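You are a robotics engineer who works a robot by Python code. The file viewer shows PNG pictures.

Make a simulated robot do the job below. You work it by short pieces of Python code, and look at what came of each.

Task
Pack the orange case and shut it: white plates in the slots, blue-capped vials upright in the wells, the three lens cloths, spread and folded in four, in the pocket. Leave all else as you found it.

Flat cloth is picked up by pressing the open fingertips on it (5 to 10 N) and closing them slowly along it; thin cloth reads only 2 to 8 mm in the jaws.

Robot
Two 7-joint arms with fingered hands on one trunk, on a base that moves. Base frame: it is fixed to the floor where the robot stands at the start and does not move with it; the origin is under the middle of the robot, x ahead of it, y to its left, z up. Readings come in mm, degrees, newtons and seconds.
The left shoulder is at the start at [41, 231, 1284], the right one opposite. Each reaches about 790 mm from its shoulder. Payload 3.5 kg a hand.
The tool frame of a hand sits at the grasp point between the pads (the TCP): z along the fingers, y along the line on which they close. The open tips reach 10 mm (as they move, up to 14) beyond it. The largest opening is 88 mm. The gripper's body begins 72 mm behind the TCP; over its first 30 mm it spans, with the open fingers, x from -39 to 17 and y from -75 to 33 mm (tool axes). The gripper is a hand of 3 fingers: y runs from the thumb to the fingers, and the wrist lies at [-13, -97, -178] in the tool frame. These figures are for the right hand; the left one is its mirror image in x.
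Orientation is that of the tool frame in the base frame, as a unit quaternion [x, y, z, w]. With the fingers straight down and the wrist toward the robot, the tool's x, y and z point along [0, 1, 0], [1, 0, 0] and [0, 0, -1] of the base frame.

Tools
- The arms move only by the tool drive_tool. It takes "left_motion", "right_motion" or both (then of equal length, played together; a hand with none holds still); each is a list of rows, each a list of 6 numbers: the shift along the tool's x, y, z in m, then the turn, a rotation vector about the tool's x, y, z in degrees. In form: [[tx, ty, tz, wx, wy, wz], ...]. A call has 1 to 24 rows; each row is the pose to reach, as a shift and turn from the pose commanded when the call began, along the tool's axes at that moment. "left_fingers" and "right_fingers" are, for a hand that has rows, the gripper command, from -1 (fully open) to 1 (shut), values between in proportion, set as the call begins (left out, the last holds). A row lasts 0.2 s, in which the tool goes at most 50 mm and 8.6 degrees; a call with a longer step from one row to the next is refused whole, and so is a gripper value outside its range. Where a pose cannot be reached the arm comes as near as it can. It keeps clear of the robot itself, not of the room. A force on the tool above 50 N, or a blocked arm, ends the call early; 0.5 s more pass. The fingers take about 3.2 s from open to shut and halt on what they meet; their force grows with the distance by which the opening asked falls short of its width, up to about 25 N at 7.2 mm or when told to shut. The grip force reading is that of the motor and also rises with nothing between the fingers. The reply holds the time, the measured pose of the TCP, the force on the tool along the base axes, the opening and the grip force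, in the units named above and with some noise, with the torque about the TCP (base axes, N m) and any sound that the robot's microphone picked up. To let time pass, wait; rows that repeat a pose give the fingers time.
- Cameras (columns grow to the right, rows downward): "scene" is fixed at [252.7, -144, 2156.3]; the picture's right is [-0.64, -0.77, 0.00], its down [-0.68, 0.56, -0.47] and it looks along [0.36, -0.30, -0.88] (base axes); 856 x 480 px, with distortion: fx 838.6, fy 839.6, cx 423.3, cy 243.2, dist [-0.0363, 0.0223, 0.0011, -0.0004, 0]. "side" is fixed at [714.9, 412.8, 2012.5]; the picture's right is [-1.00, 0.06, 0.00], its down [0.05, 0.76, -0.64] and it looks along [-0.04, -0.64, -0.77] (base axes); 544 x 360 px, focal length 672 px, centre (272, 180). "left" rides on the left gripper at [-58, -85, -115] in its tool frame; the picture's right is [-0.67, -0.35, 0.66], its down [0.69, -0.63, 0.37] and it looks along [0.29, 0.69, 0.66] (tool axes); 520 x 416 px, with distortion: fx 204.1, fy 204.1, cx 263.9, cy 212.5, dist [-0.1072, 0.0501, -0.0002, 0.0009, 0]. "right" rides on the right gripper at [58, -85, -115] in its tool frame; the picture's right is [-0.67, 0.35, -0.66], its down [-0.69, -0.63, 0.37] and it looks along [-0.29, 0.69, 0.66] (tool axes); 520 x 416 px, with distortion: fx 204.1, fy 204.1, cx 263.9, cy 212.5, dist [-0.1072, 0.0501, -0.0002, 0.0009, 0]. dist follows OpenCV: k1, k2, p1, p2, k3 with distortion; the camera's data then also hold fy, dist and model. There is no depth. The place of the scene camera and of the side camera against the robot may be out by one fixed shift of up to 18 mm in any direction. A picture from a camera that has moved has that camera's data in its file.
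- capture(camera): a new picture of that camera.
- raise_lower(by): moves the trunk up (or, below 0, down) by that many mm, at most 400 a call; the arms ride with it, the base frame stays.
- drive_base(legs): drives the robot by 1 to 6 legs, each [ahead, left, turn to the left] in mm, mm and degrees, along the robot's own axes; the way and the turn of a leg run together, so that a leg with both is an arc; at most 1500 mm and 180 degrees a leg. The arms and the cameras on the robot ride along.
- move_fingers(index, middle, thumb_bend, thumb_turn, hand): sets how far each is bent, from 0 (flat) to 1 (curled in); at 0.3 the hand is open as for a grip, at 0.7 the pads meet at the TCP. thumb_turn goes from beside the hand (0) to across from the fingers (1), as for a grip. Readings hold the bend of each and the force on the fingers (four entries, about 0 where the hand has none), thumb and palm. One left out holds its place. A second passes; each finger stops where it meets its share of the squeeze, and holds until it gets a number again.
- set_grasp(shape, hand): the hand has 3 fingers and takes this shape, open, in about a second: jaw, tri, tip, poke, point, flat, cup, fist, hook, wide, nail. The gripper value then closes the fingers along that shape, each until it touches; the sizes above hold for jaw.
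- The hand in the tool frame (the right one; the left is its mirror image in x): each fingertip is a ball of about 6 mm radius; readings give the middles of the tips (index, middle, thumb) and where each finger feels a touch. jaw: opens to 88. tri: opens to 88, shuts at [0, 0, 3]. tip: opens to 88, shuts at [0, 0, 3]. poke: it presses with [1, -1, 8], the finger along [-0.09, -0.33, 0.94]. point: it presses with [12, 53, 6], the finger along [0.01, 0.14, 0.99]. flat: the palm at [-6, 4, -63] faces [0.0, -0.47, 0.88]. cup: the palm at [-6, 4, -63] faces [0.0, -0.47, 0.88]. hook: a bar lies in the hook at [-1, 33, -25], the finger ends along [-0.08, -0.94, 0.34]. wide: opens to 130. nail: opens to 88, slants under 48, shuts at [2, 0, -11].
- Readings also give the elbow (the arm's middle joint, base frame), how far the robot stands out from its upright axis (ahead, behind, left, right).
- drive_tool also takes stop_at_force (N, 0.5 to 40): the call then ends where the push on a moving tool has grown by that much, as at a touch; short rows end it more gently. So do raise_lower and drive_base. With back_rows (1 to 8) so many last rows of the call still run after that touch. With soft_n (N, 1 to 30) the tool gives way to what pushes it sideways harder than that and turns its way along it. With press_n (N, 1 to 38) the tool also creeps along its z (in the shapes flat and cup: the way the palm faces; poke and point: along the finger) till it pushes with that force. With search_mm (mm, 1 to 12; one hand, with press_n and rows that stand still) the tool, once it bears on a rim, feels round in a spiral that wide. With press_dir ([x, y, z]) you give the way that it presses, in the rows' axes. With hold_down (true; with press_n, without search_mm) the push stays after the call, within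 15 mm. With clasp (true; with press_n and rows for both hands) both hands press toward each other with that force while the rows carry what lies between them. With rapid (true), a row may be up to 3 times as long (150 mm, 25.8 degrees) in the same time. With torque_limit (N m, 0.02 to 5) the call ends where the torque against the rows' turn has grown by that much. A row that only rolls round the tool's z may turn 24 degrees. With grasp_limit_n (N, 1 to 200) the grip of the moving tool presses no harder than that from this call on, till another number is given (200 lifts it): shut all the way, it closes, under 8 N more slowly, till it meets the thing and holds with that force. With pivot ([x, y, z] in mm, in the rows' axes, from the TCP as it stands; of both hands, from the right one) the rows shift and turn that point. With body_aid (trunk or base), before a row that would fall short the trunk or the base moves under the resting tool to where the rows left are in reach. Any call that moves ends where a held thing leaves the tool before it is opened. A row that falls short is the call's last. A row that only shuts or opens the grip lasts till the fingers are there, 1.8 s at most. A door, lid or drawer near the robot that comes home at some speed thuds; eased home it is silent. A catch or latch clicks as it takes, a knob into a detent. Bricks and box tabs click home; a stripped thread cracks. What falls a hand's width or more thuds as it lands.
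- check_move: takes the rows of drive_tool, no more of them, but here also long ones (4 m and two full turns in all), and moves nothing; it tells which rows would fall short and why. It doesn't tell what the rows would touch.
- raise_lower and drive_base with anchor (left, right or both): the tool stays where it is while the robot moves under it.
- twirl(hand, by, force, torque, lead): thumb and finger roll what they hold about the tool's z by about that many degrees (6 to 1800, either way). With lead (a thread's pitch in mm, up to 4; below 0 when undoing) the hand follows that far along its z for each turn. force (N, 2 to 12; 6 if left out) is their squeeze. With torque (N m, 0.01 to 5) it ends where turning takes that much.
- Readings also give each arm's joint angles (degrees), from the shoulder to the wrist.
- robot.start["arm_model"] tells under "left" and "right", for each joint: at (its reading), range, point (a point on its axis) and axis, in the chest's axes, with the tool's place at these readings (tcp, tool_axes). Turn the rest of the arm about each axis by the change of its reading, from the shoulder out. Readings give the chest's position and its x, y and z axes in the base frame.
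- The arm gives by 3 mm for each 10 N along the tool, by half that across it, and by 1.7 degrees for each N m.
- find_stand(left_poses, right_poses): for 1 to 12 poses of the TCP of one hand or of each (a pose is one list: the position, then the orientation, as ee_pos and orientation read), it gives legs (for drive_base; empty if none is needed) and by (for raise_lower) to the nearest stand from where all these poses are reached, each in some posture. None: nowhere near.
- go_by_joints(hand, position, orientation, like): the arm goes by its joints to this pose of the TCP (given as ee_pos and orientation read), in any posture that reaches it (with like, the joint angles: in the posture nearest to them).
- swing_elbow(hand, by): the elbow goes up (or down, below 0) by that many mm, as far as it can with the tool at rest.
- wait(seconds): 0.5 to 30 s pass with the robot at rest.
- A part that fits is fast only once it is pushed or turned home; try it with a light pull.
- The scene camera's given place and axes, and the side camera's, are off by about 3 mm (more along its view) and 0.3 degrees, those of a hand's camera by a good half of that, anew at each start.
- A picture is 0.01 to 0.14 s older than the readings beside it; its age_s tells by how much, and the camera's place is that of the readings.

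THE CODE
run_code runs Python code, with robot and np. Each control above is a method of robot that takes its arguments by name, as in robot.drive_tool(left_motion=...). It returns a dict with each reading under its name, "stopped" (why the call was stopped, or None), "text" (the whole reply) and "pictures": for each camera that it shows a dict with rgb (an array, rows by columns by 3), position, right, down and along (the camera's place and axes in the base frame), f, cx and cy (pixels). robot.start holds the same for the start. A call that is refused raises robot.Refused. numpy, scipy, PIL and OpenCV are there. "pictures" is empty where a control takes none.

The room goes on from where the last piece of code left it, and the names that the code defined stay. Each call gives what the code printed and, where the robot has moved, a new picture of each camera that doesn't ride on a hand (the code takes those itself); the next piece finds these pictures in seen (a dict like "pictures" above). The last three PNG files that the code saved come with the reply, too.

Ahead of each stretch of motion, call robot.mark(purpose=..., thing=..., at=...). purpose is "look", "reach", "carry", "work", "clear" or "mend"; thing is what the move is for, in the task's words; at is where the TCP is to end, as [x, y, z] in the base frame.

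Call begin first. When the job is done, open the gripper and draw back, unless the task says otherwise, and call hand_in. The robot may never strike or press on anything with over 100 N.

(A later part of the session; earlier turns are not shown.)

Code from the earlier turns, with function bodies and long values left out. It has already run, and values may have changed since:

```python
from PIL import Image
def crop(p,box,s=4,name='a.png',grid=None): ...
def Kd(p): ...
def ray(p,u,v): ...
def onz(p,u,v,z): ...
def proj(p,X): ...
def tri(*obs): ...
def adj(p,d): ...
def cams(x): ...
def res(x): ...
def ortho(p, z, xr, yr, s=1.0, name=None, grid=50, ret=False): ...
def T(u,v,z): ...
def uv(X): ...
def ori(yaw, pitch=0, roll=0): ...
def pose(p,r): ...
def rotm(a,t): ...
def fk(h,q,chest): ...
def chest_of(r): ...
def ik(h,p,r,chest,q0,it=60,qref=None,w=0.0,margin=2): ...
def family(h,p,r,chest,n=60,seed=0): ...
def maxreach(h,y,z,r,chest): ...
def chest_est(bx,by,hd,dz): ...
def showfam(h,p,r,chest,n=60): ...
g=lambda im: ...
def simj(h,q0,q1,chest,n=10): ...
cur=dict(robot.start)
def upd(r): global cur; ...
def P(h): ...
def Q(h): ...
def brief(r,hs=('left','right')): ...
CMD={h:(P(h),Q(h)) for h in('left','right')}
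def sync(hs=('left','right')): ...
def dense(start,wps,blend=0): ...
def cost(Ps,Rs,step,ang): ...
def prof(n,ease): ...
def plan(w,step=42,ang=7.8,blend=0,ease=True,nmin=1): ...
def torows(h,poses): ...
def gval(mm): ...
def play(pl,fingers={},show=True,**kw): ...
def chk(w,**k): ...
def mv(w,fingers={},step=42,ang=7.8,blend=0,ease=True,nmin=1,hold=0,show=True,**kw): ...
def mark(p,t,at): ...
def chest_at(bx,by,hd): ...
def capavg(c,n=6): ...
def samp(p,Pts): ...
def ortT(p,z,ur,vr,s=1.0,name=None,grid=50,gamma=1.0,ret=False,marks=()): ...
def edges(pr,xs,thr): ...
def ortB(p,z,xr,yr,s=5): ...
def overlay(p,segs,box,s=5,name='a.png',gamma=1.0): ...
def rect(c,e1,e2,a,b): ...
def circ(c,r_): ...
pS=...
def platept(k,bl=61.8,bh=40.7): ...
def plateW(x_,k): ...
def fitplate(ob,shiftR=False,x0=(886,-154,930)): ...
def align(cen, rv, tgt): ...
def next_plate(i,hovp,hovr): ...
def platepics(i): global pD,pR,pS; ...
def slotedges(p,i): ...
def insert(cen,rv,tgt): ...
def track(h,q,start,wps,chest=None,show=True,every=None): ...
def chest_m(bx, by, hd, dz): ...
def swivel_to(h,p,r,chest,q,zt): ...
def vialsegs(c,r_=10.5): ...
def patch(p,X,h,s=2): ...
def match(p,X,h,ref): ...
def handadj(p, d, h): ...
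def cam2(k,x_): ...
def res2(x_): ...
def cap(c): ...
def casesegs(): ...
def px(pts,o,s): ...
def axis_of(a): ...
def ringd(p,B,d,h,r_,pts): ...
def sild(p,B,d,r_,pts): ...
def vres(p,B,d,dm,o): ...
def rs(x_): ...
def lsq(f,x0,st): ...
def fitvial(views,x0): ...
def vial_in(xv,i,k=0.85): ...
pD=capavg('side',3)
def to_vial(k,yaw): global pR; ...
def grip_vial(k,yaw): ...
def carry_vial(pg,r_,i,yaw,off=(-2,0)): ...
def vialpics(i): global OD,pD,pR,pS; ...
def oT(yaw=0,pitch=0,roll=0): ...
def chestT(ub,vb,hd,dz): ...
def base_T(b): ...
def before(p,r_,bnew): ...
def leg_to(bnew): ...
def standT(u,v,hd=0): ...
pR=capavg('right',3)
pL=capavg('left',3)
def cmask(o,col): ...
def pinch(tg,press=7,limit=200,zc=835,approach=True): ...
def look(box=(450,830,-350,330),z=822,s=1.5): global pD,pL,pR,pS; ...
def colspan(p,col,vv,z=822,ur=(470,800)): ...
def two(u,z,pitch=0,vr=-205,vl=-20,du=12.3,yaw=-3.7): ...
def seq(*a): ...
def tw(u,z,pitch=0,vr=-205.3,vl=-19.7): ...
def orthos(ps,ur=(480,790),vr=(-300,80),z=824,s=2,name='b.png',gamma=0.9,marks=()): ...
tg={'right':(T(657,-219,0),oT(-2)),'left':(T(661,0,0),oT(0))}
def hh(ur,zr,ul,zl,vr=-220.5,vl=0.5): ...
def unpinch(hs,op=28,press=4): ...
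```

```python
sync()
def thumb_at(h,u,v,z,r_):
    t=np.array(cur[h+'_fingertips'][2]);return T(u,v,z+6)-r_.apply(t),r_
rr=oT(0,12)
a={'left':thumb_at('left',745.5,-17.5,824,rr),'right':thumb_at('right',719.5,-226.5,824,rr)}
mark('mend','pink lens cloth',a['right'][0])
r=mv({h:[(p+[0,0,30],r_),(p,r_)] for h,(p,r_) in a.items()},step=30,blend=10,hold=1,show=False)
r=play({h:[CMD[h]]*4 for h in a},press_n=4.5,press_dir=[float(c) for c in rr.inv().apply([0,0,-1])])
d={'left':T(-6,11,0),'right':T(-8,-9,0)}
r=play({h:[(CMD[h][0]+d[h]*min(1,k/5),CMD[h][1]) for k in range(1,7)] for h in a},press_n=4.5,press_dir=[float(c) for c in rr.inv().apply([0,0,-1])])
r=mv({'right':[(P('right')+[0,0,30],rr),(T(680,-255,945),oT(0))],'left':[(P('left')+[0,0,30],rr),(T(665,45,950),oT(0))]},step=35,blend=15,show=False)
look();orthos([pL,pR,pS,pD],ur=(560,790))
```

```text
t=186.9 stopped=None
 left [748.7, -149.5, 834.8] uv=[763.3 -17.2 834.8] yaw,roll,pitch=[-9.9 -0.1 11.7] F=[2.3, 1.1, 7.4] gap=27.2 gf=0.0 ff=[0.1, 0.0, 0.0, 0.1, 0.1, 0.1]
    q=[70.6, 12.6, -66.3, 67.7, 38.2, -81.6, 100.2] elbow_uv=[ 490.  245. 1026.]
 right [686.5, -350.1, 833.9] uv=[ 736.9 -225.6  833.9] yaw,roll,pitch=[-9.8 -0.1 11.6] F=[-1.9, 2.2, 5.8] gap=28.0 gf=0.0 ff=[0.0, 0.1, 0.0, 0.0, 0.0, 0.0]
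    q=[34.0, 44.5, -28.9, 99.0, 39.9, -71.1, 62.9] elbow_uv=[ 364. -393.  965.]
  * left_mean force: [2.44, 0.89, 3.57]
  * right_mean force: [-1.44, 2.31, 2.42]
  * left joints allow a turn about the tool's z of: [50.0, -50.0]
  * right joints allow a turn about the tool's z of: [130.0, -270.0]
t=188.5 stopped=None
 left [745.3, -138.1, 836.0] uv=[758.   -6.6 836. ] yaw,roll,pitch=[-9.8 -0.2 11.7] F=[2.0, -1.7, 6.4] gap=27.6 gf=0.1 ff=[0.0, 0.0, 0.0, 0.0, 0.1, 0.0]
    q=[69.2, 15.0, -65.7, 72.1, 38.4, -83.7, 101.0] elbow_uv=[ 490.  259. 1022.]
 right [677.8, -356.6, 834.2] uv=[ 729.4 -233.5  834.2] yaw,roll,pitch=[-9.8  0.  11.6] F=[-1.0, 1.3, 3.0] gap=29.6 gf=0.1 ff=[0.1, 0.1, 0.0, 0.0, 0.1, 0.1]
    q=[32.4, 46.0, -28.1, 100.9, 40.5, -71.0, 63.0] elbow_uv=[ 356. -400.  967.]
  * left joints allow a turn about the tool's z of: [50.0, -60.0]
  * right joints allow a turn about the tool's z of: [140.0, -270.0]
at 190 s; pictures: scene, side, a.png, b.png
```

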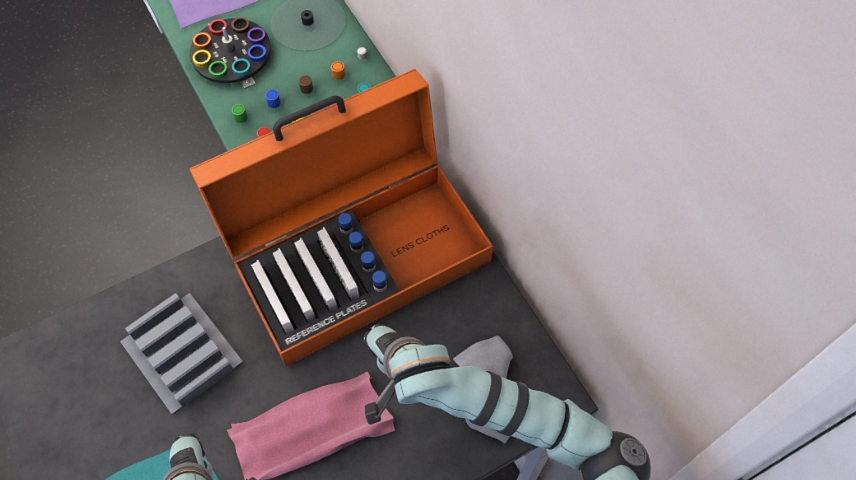

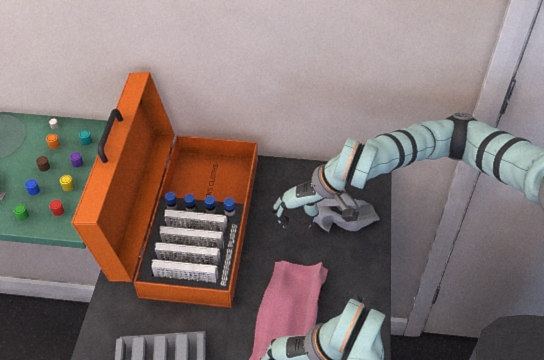

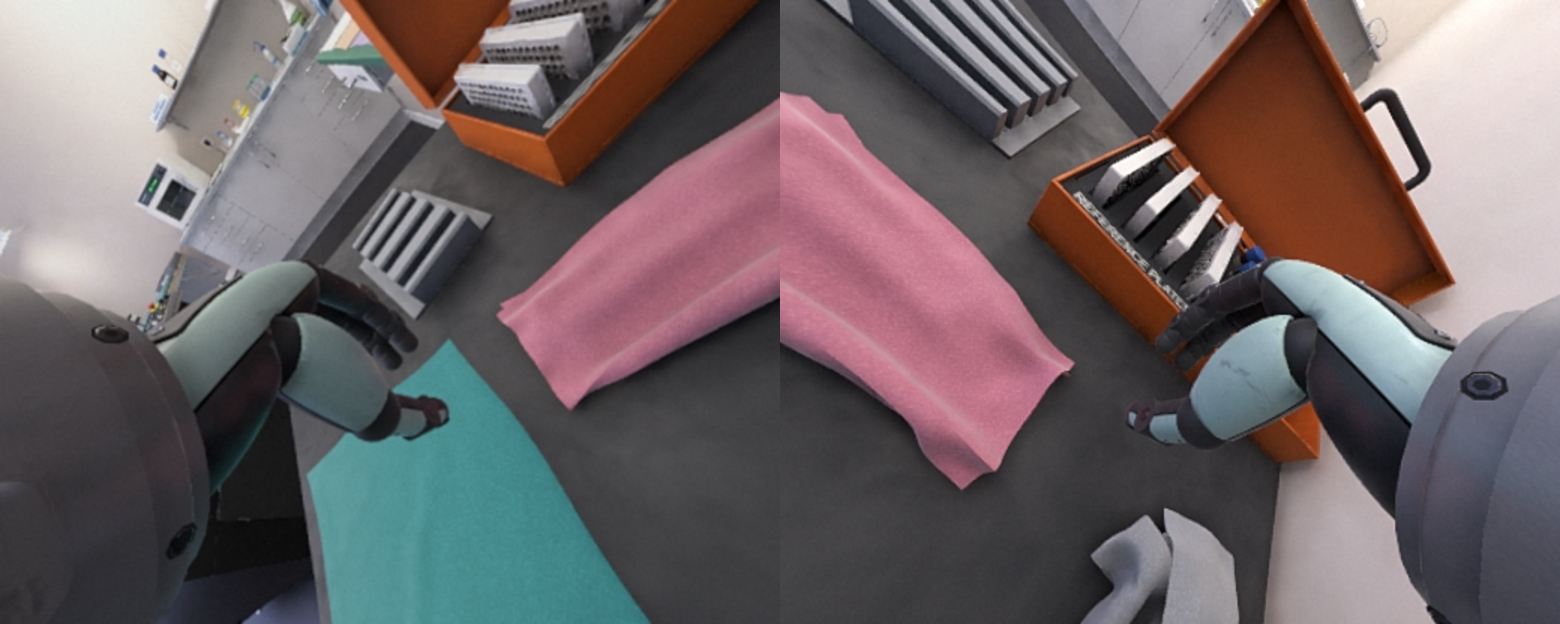

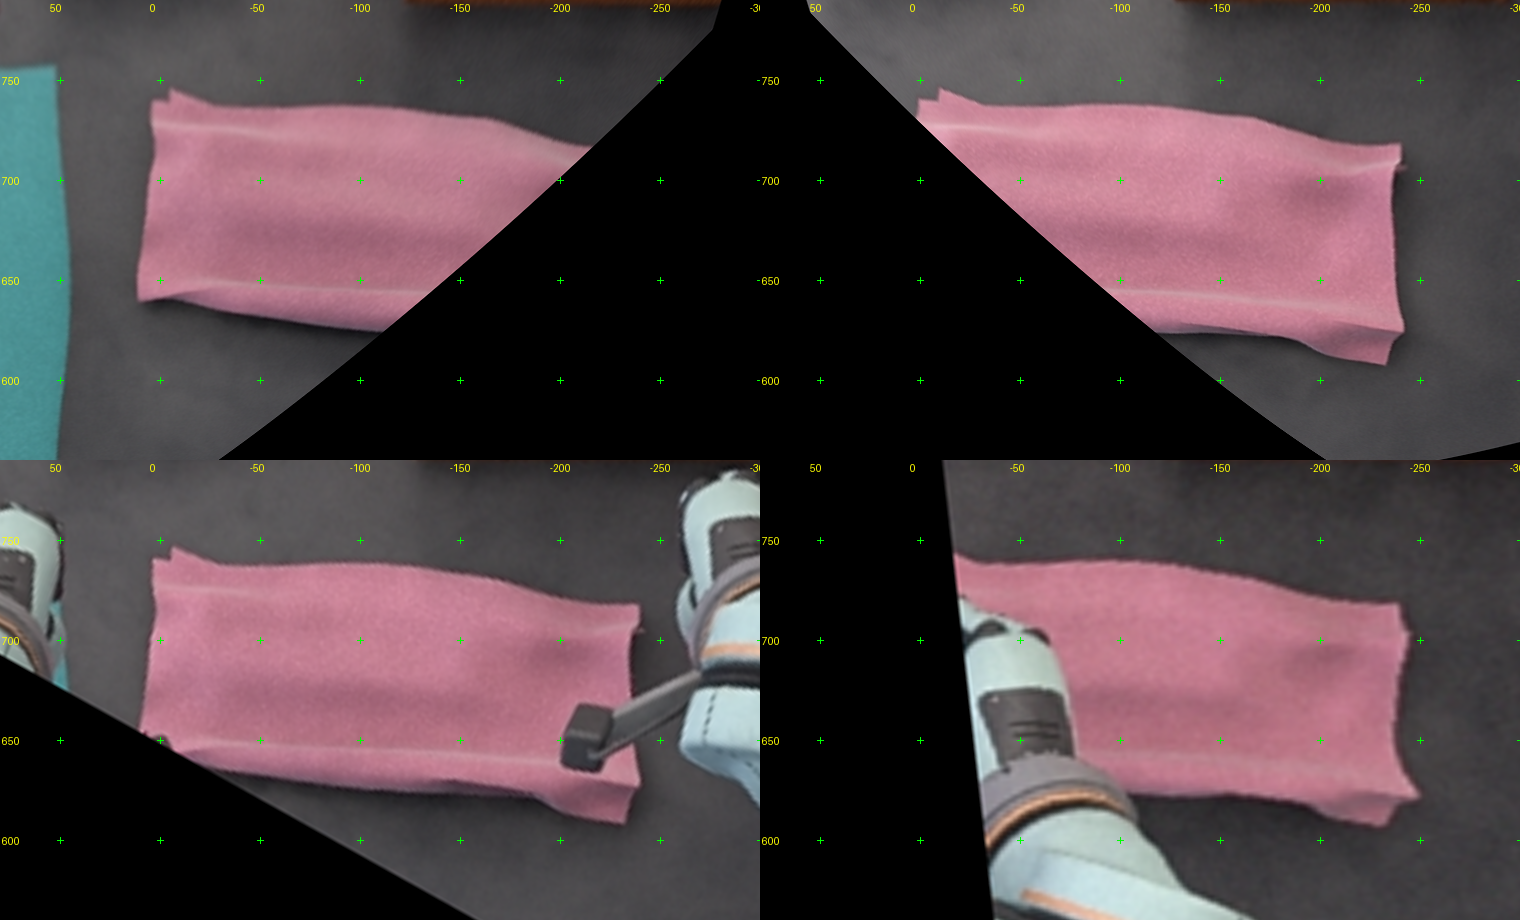

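```python
sync()
pg=T(660,-210,0);rg=oT(84)
wps=[(pg+[0,0,870],rg),(pg+[0,0,831],rg),(T(662,-215,950),rg),(T(670,-280,1055),oT(90)),(T(670,-275,1030),oT(90)),(T(670,-125,925),oT(90)),(T(670,-210,836),oT(90))]
track('right',cur['right_joint angles'],CMD['right'],wps);c=chk({'right':wps});print(c)
if 'every row' in c:
    mark('reach','pink lens cloth',pg+[0,0,832])
    r=mv({'right':[(pg+[0,0,870],rg),(pg+[0,0,838],rg)]},{'right':gval(29)},step=30,blend=10,hold=1,show=False)
    r=pinch({'right':0},press=7,approach=False)
    mark('work','pink lens cloth',T(670,-280,1055))
    r=mv({'right':wps[2:4]},step=28,blend=25,hold=2)
    look();crop(pD,(220,140,420,340),5,'b.png',20)
```

```text
[ 660. -210.  870.] q [ 42.  49. -22.  86. 119. -99. -28.] err 0.2 el [ 394. -402. 1005.] wr [ 662. -308. 1048.]
[ 660. -210.  831.] q [ 40.  45. -22.  82. 115. -97. -33.] err 0.2 el [ 389. -392.  986.] wr [ 662. -308. 1009.]
[ 662. -215.  950.] q [  49.   55.  -23.   89.  129. -104.  -19.] err 0.0 el [ 409. -417. 1049.] wr [ 664. -313. 1128.]
[ 670. -280. 1055.] q [  63.   64.  -25.   77.  152. -123.  -20.] err 0.0 el [ 422. -431. 1125.] wr [ 683. -377. 1233.]
[ 670. -275. 1030.] q [  60.   63.  -24.   78.  148. -120.  -22.] err 0.0 el [ 419. -430. 1109.] wr [ 683. -372. 1208.]
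[ 670. -125.  925.] q [  54.   43.  -29.   87.  121. -103.  -19.] err 0.0 el [ 444. -363. 1027.] wr [ 683. -222. 1103.]
[ 670. -210.  836.] q [  44.   44.  -23.   77.  119. -102.  -38.] err 0.0 el [ 406. -381.  994.] wr [ 683. -307. 1014.]
min elbow v -442.2
every row is in reach
t=194.3 stopped=None
 right [613.9, -320.8, 830.7] uv=[ 660.3 -209.3  830.7] yaw,roll,pitch=[74.1 -0.  -0.2] F=[-1.0, 0.2, 9.0] gap=29.2 gf=0.1 ff=[0.0, 0.0, 0.0, 0.1, 0.0, 0.0]
    q=[40.0, 46.1, -23.5, 83.0, 114.7, -95.7, -33.3] elbow_uv=[ 388. -394.  989.]
  * left_mean force: [1.57, -0.26, -0.67]
  * right_mean force: [-0.34, 0.62, 2.27]
  * right joints allow a turn about the tool's z of: [190.0, -200.0]
{'right': [[5.4, 21.7, 2.8], [-9.1, 19.7, 2.7], [-0.6, -22.9, 3.3]]}
t=197.9 stopped=None
 right [614.3, -321.0, 832.0] uv=[ 660.7 -209.5  832. ] yaw,roll,pitch=[74.1 -0.1  0. ] F=[-0.9, 0.4, 7.2] gap=0.0 gf=24.6 ff=[0.0, 0.0, 0.0, 0.0, 0.0, 0.0]
    q=[40.0, 46.2, -23.4, 83.0, 114.9, -95.7, -33.3] elbow_uv=[ 388. -394.  990.]
  * left_mean force: [1.99, -0.89, -1.12]
  * right_mean force: [-1.07, 0.47, 7.0]
  * right joints allow a turn about the tool's z of: [190.0, -200.0]
{'right': [[5.1, 2.5, 3.5], [-9.4, 3.1, 4.3], [0.4, -9.6, 3.8]]}
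t=200.6 stopped=None
 right [611.2, -393.1, 1051.9] uv=[ 670.2 -281.  1051.9] yaw,roll,pitch=[80.  0. -0.] F=[0.3, 1.4, -1.9] gap=0.0 gf=24.9 ff=[0.1, 0.0, 0.1, 0.1, 0.1, 0.1]
    q=[63.3, 65.6, -27.0, 77.5, 151.7, -120.5, -20.8] elbow_uv=[ 417. -435. 1129.]
  * left_mean force: [4.46, -0.05, -1.03]
  * right_mean force: [-0.14, 1.55, -1.63]
  * right joints allow a turn about the tool's z of: [160.0, -10.0]
at 201 s; pictures: scene, side, a.png, b.png
```

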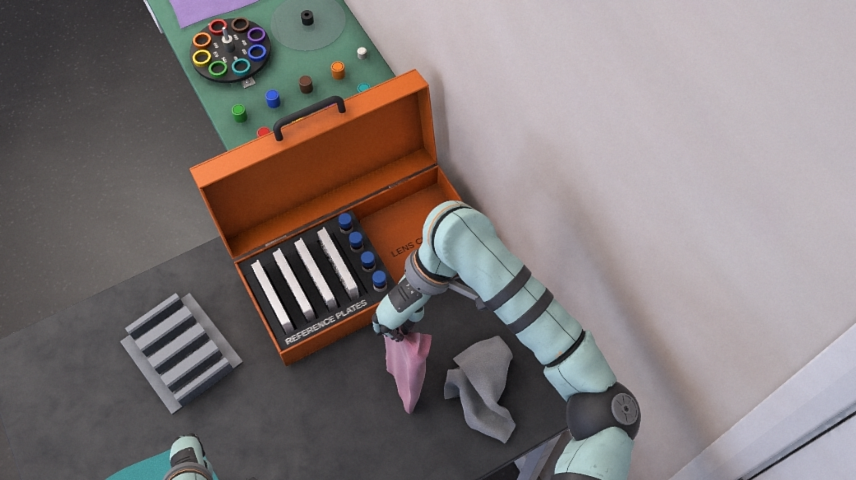

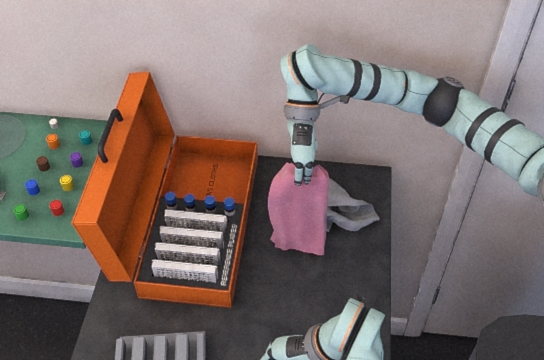

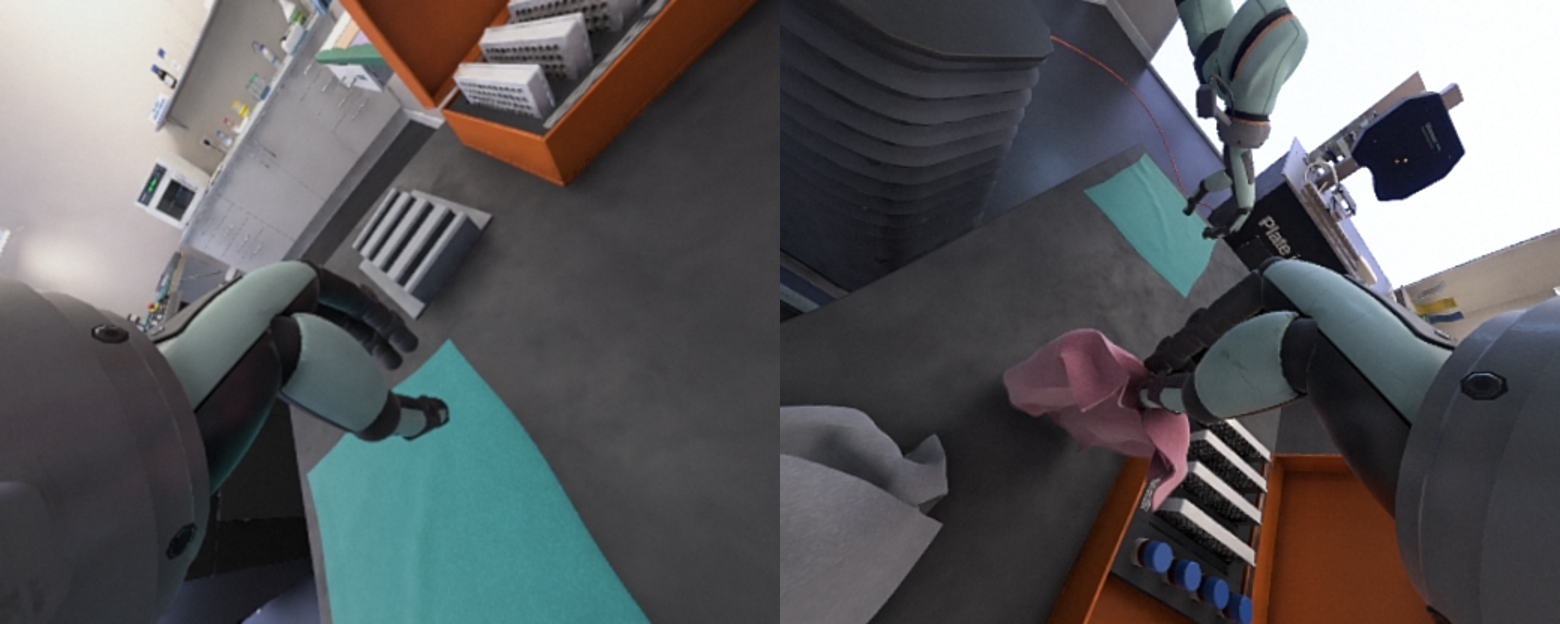

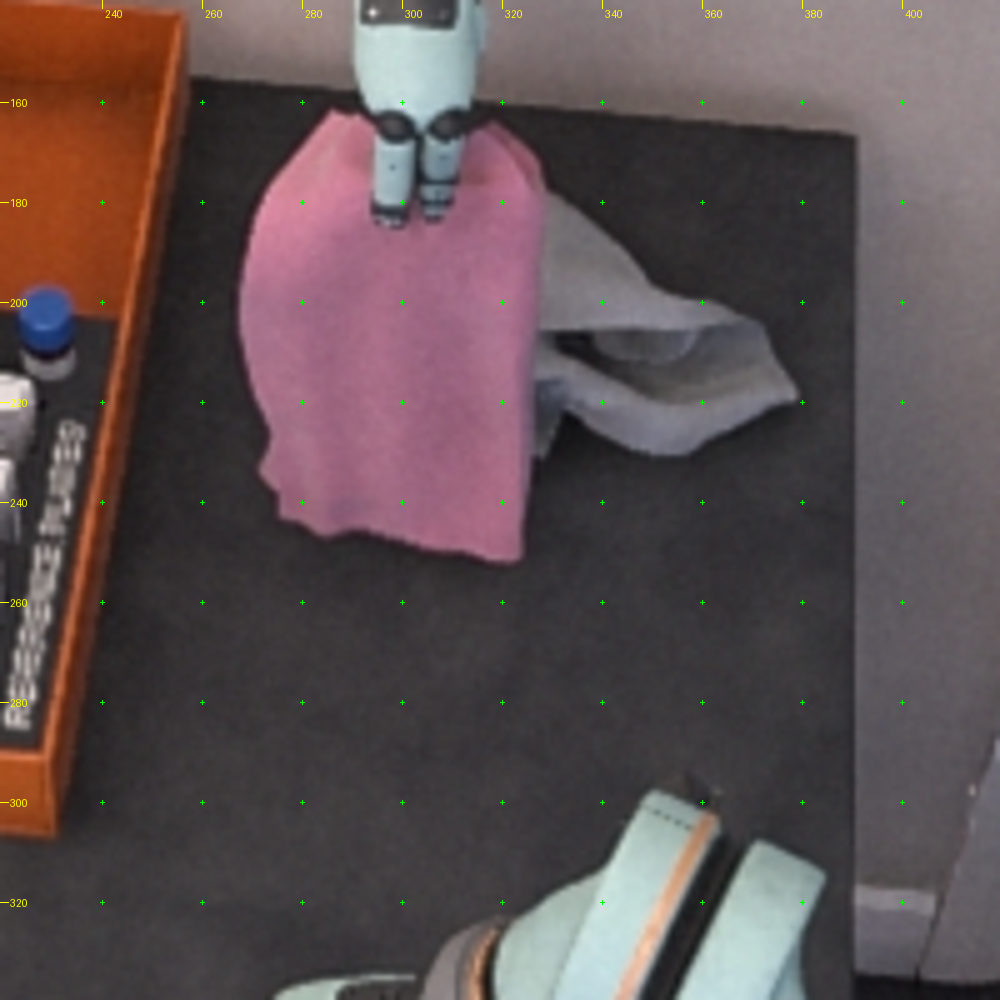

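```python
ro=oT(90)
r=mv({'right':[(T(670,-272,1035),ro),(T(670,-240,1020),ro),(T(670,-105,925),ro)]},step=20,blend=10,hold=1)
look();orthos([pL,pR,pS,pD],ur=(560,790),vr=(-330,50))
```

```text
t=207.0 stopped=None
 right [641.7, -218.9, 921.6] uv=[ 670.  -104.1  921.6] yaw,roll,pitch=[80.   0.1 -0. ] F=[-1.6, 0.4, -1.1] gap=0.0 gf=24.8 ff=[0.0, 0.0, 0.0, 0.0, 0.1, 0.0]
    q=[55.9, 42.3, -31.9, 87.7, 119.2, -99.6, -17.3] elbow_uv=[ 449. -356. 1030.]
  * right joints allow a turn about the tool's z of: [120.0, -70.0]
at 207 s; pictures: scene, side, a.png, b.png
```

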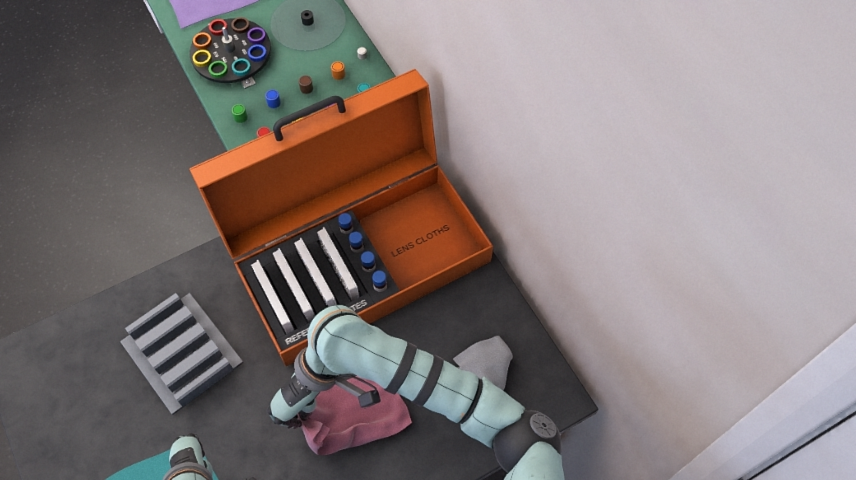

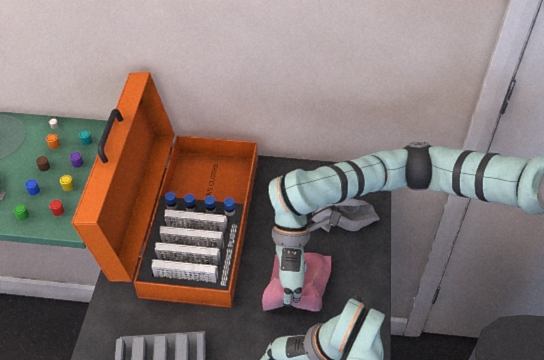

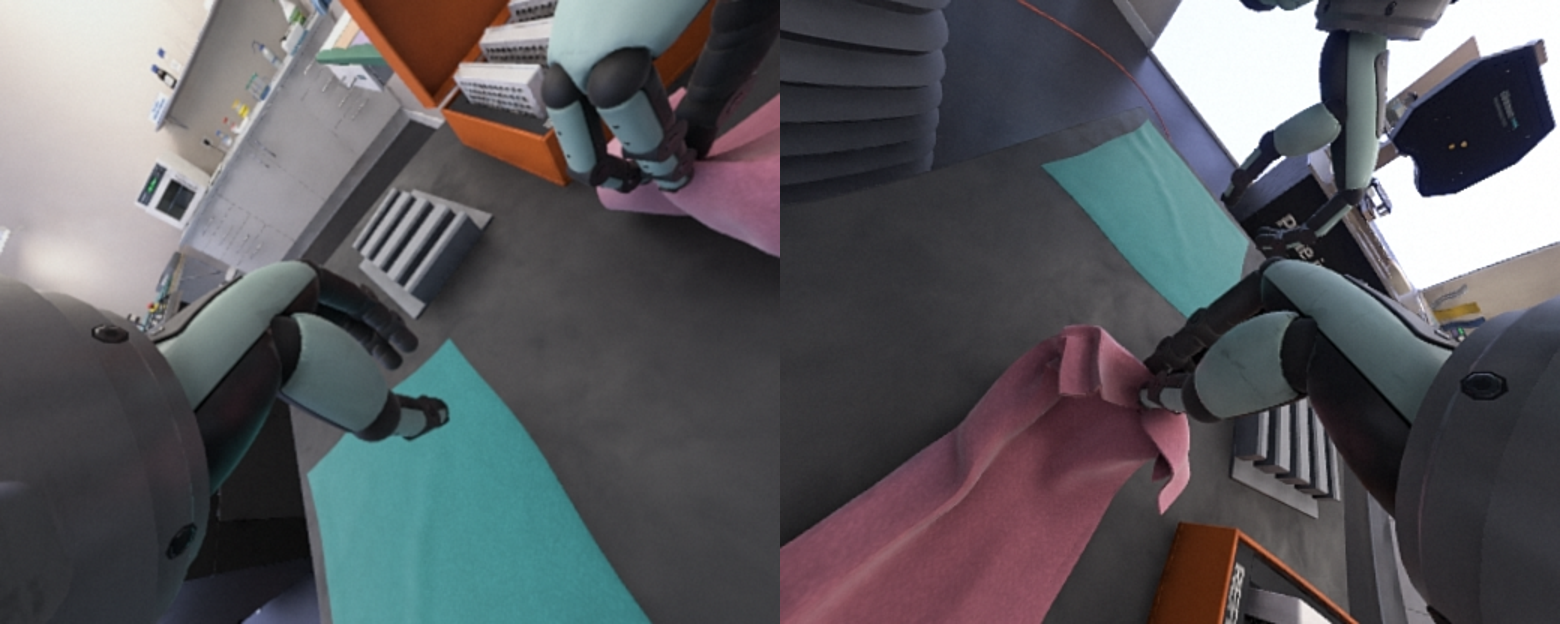

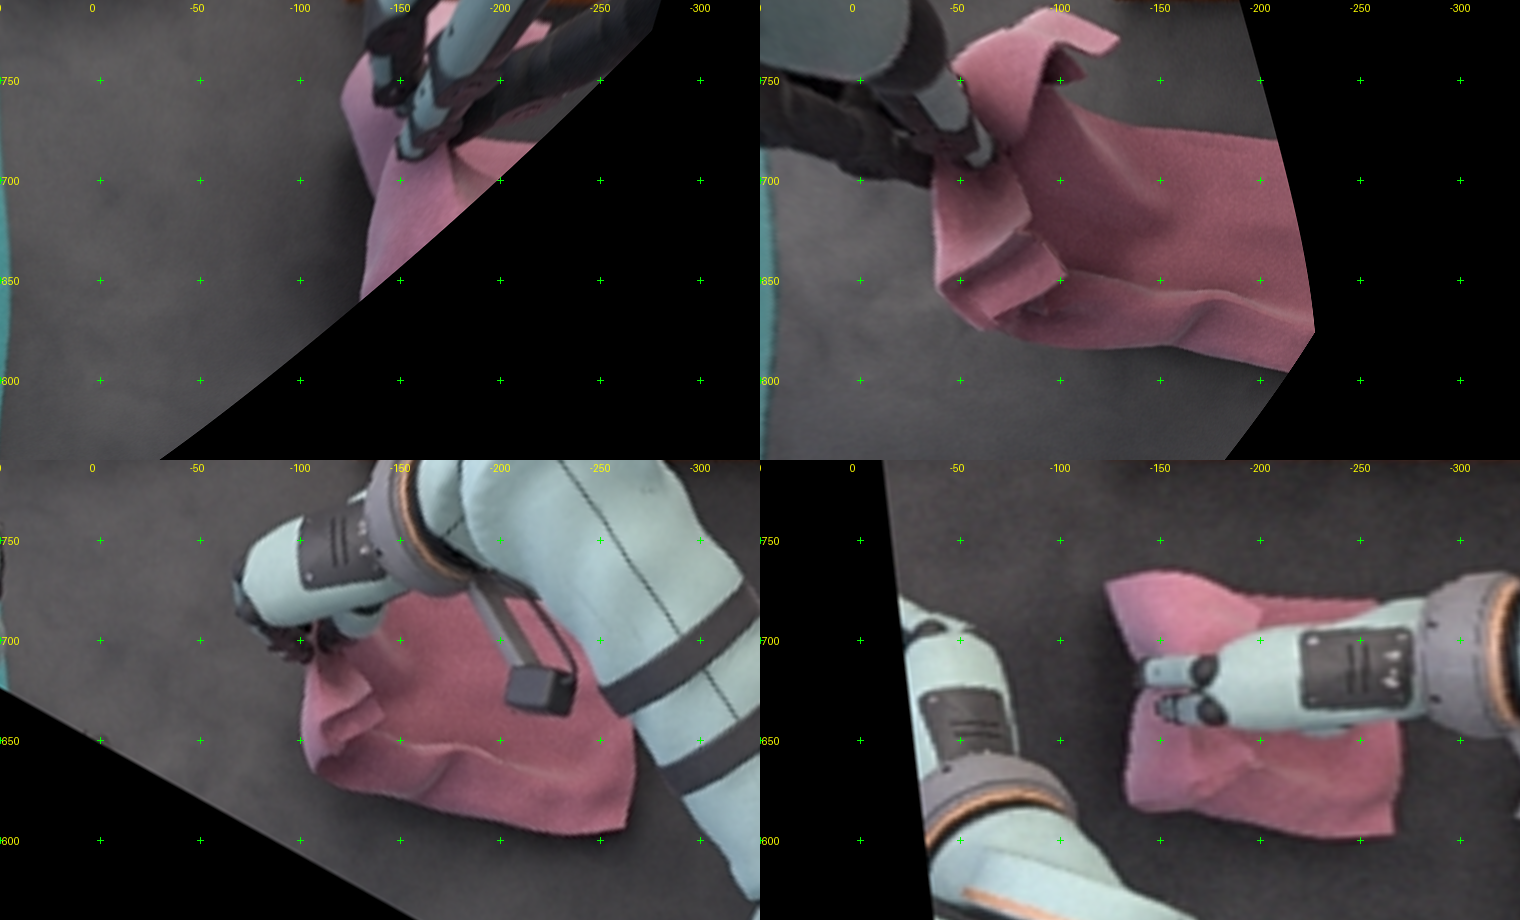

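```python
sync(['right']);ro2=oT(87)
mark('work','pink lens cloth',T(661,-241,836))
r=mv({'right':[(T(668,-150,912),ro),(T(664,-205,882),ro2),(T(661,-241,842),ro2)]},step=18,blend=15,hold=1)
look();orthos([pL,pR,pS,pD],ur=(560,790),vr=(-330,50))
```

```text
t=209.6 stopped=None
 right [608.2, -353.2, 843.0] uv=[ 660.3 -242.2  843. ] yaw,roll,pitch=[77.   0.   0.1] F=[0.9, 1.0, 2.3] gap=0.0 gf=25.2 ff=[0.0, 0.0, 0.0, 0.0, 0.0, 0.1]
    q=[40.6, 49.5, -22.4, 80.2, 121.3, -100.0, -37.6] elbow_uv=[ 387. -407. 1003.]
  * right joints allow a turn about the tool's z of: [210.0, -190.0]
at 210 s; pictures: scene, side, a.png, b.png
```

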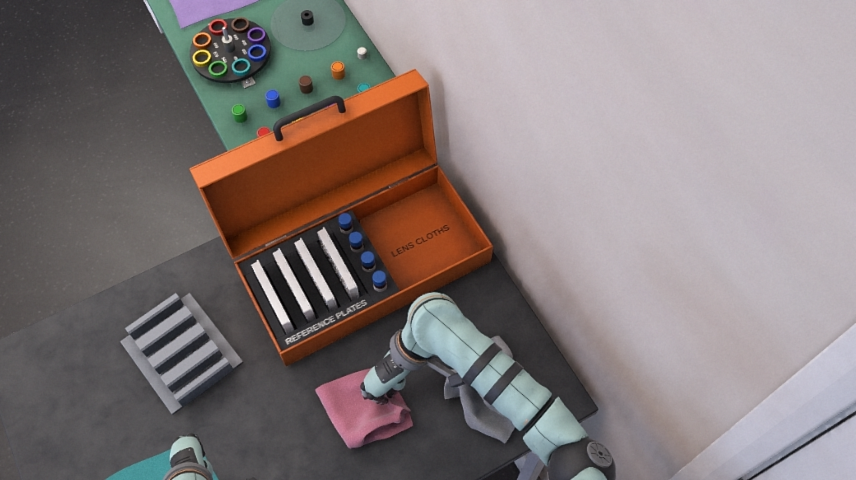

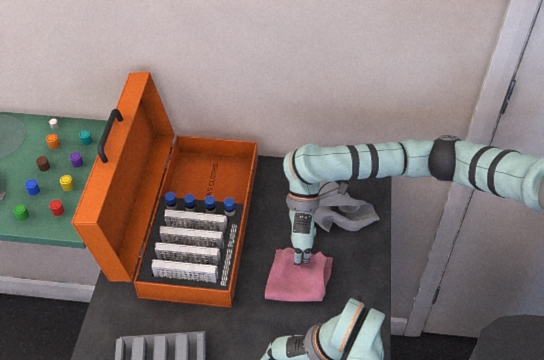

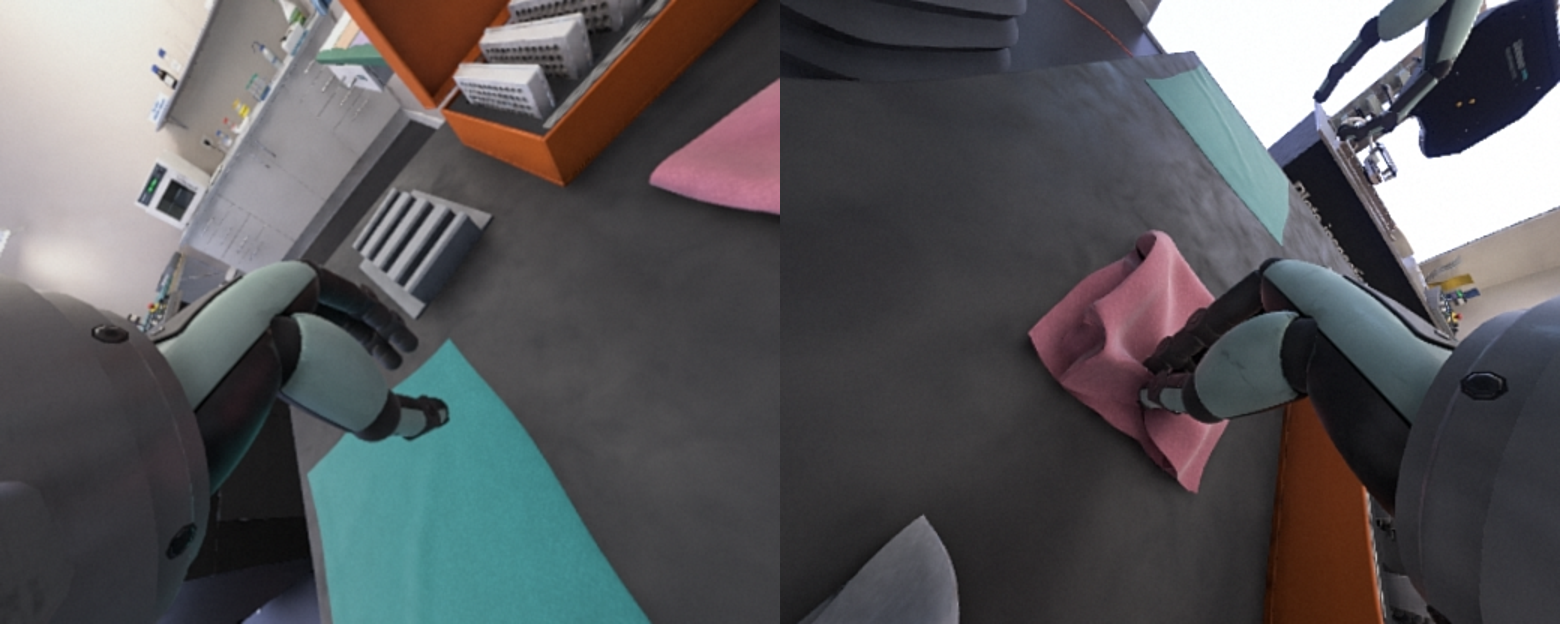

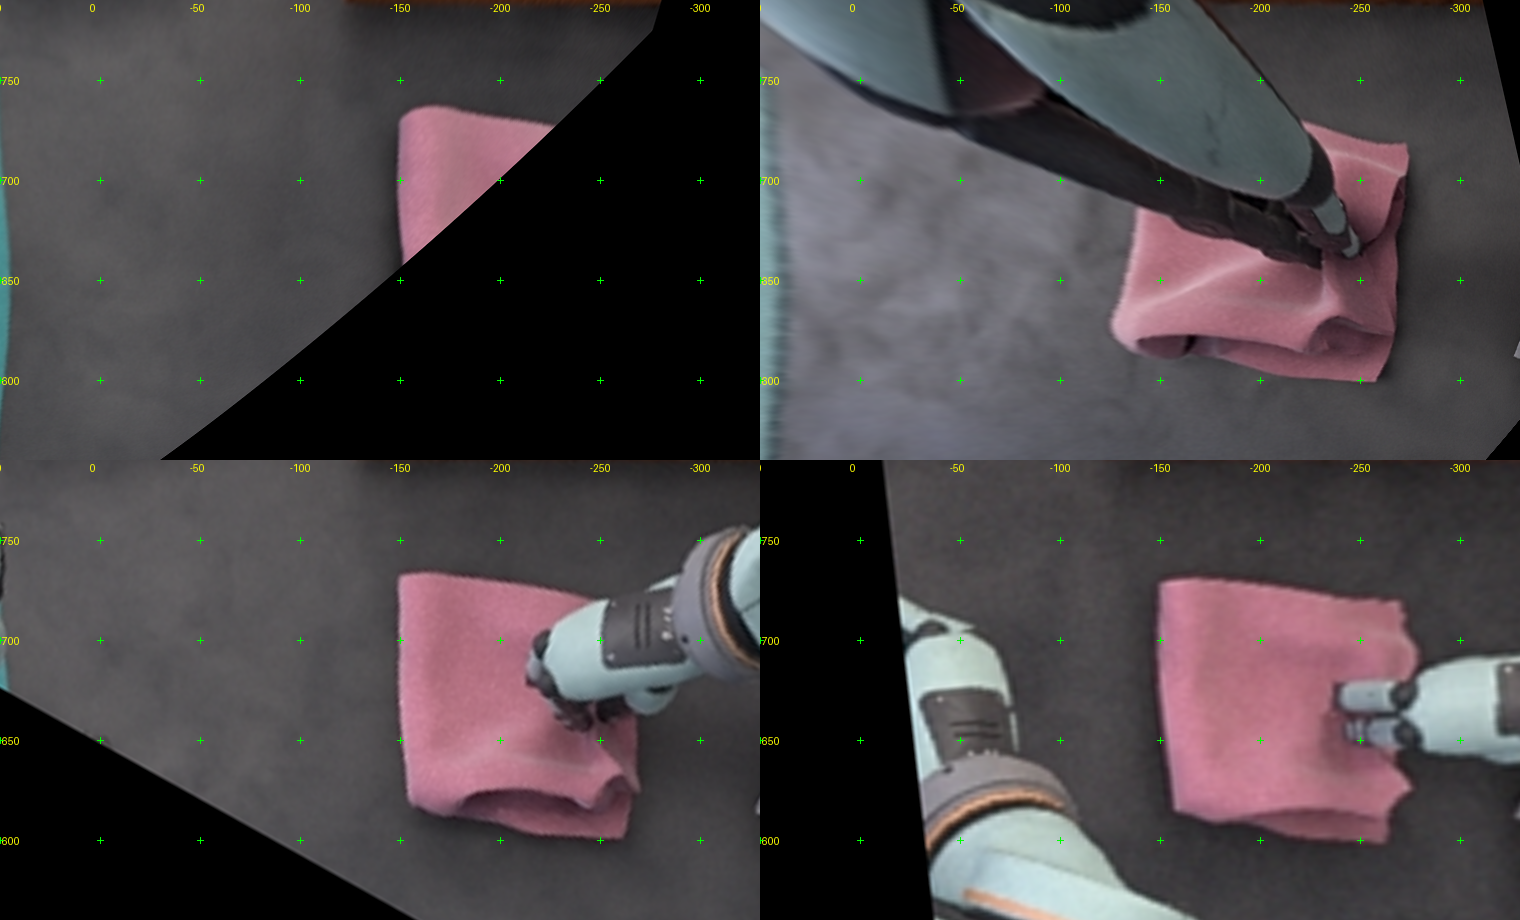

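```python
mv({'right':[(T(661,-241,837),ro2)]},step=6,show=False)
unpinch(['right'],30,4)
mark('clear','pink lens cloth',T(668,-208,890))
r=mv({'right':[(P('right')+[0,0,35],ro2),(T(668,-208,895),oT(86))]},{'right':gval(38)},step=25,blend=12)
look();orthos([pL,pR,pS,pD],ur=(560,790),vr=(-330,-50),s=2.7)
```

```text
t=213.3 stopped=None
 right [608.7, -352.9, 831.7] uv=[ 660.7 -241.8  831.7] yaw,roll,pitch=[77.   0.   0.2] F=[0.2, 1.1, 4.1] gap=30.8 gf=0.0 ff=[0.0, 0.0, 0.0, 0.0, 0.0, 0.0]
    q=[40.1, 48.5, -22.5, 78.8, 120.1, -99.2, -39.3] elbow_uv=[ 386. -403.  998.]
  * left_mean force: [4.28, 0.24, -1.09]
  * right_mean force: [0.3, 0.41, 1.4]
  * right joints allow a turn about the tool's z of: [210.0, -190.0]
t=214.8 stopped=None
 right [621.6, -320.9, 893.3] uv=[ 667.9 -208.1  893.3] yaw,roll,pitch=[76.2  0.2 -0.3] F=[-1.0, 0.5, -1.0] gap=38.4 gf=0.0 ff=[0.1, 0.0, 0.1, 0.0, 0.0, 0.0]
    q=[46.7, 50.8, -25.3, 85.2, 123.1, -100.6, -27.3] elbow_uv=[ 406. -405. 1025.]
  * right joints allow a turn about the tool's z of: [130.0, -70.0]
at 215 s; pictures: scene, side, a.png, b.png
```

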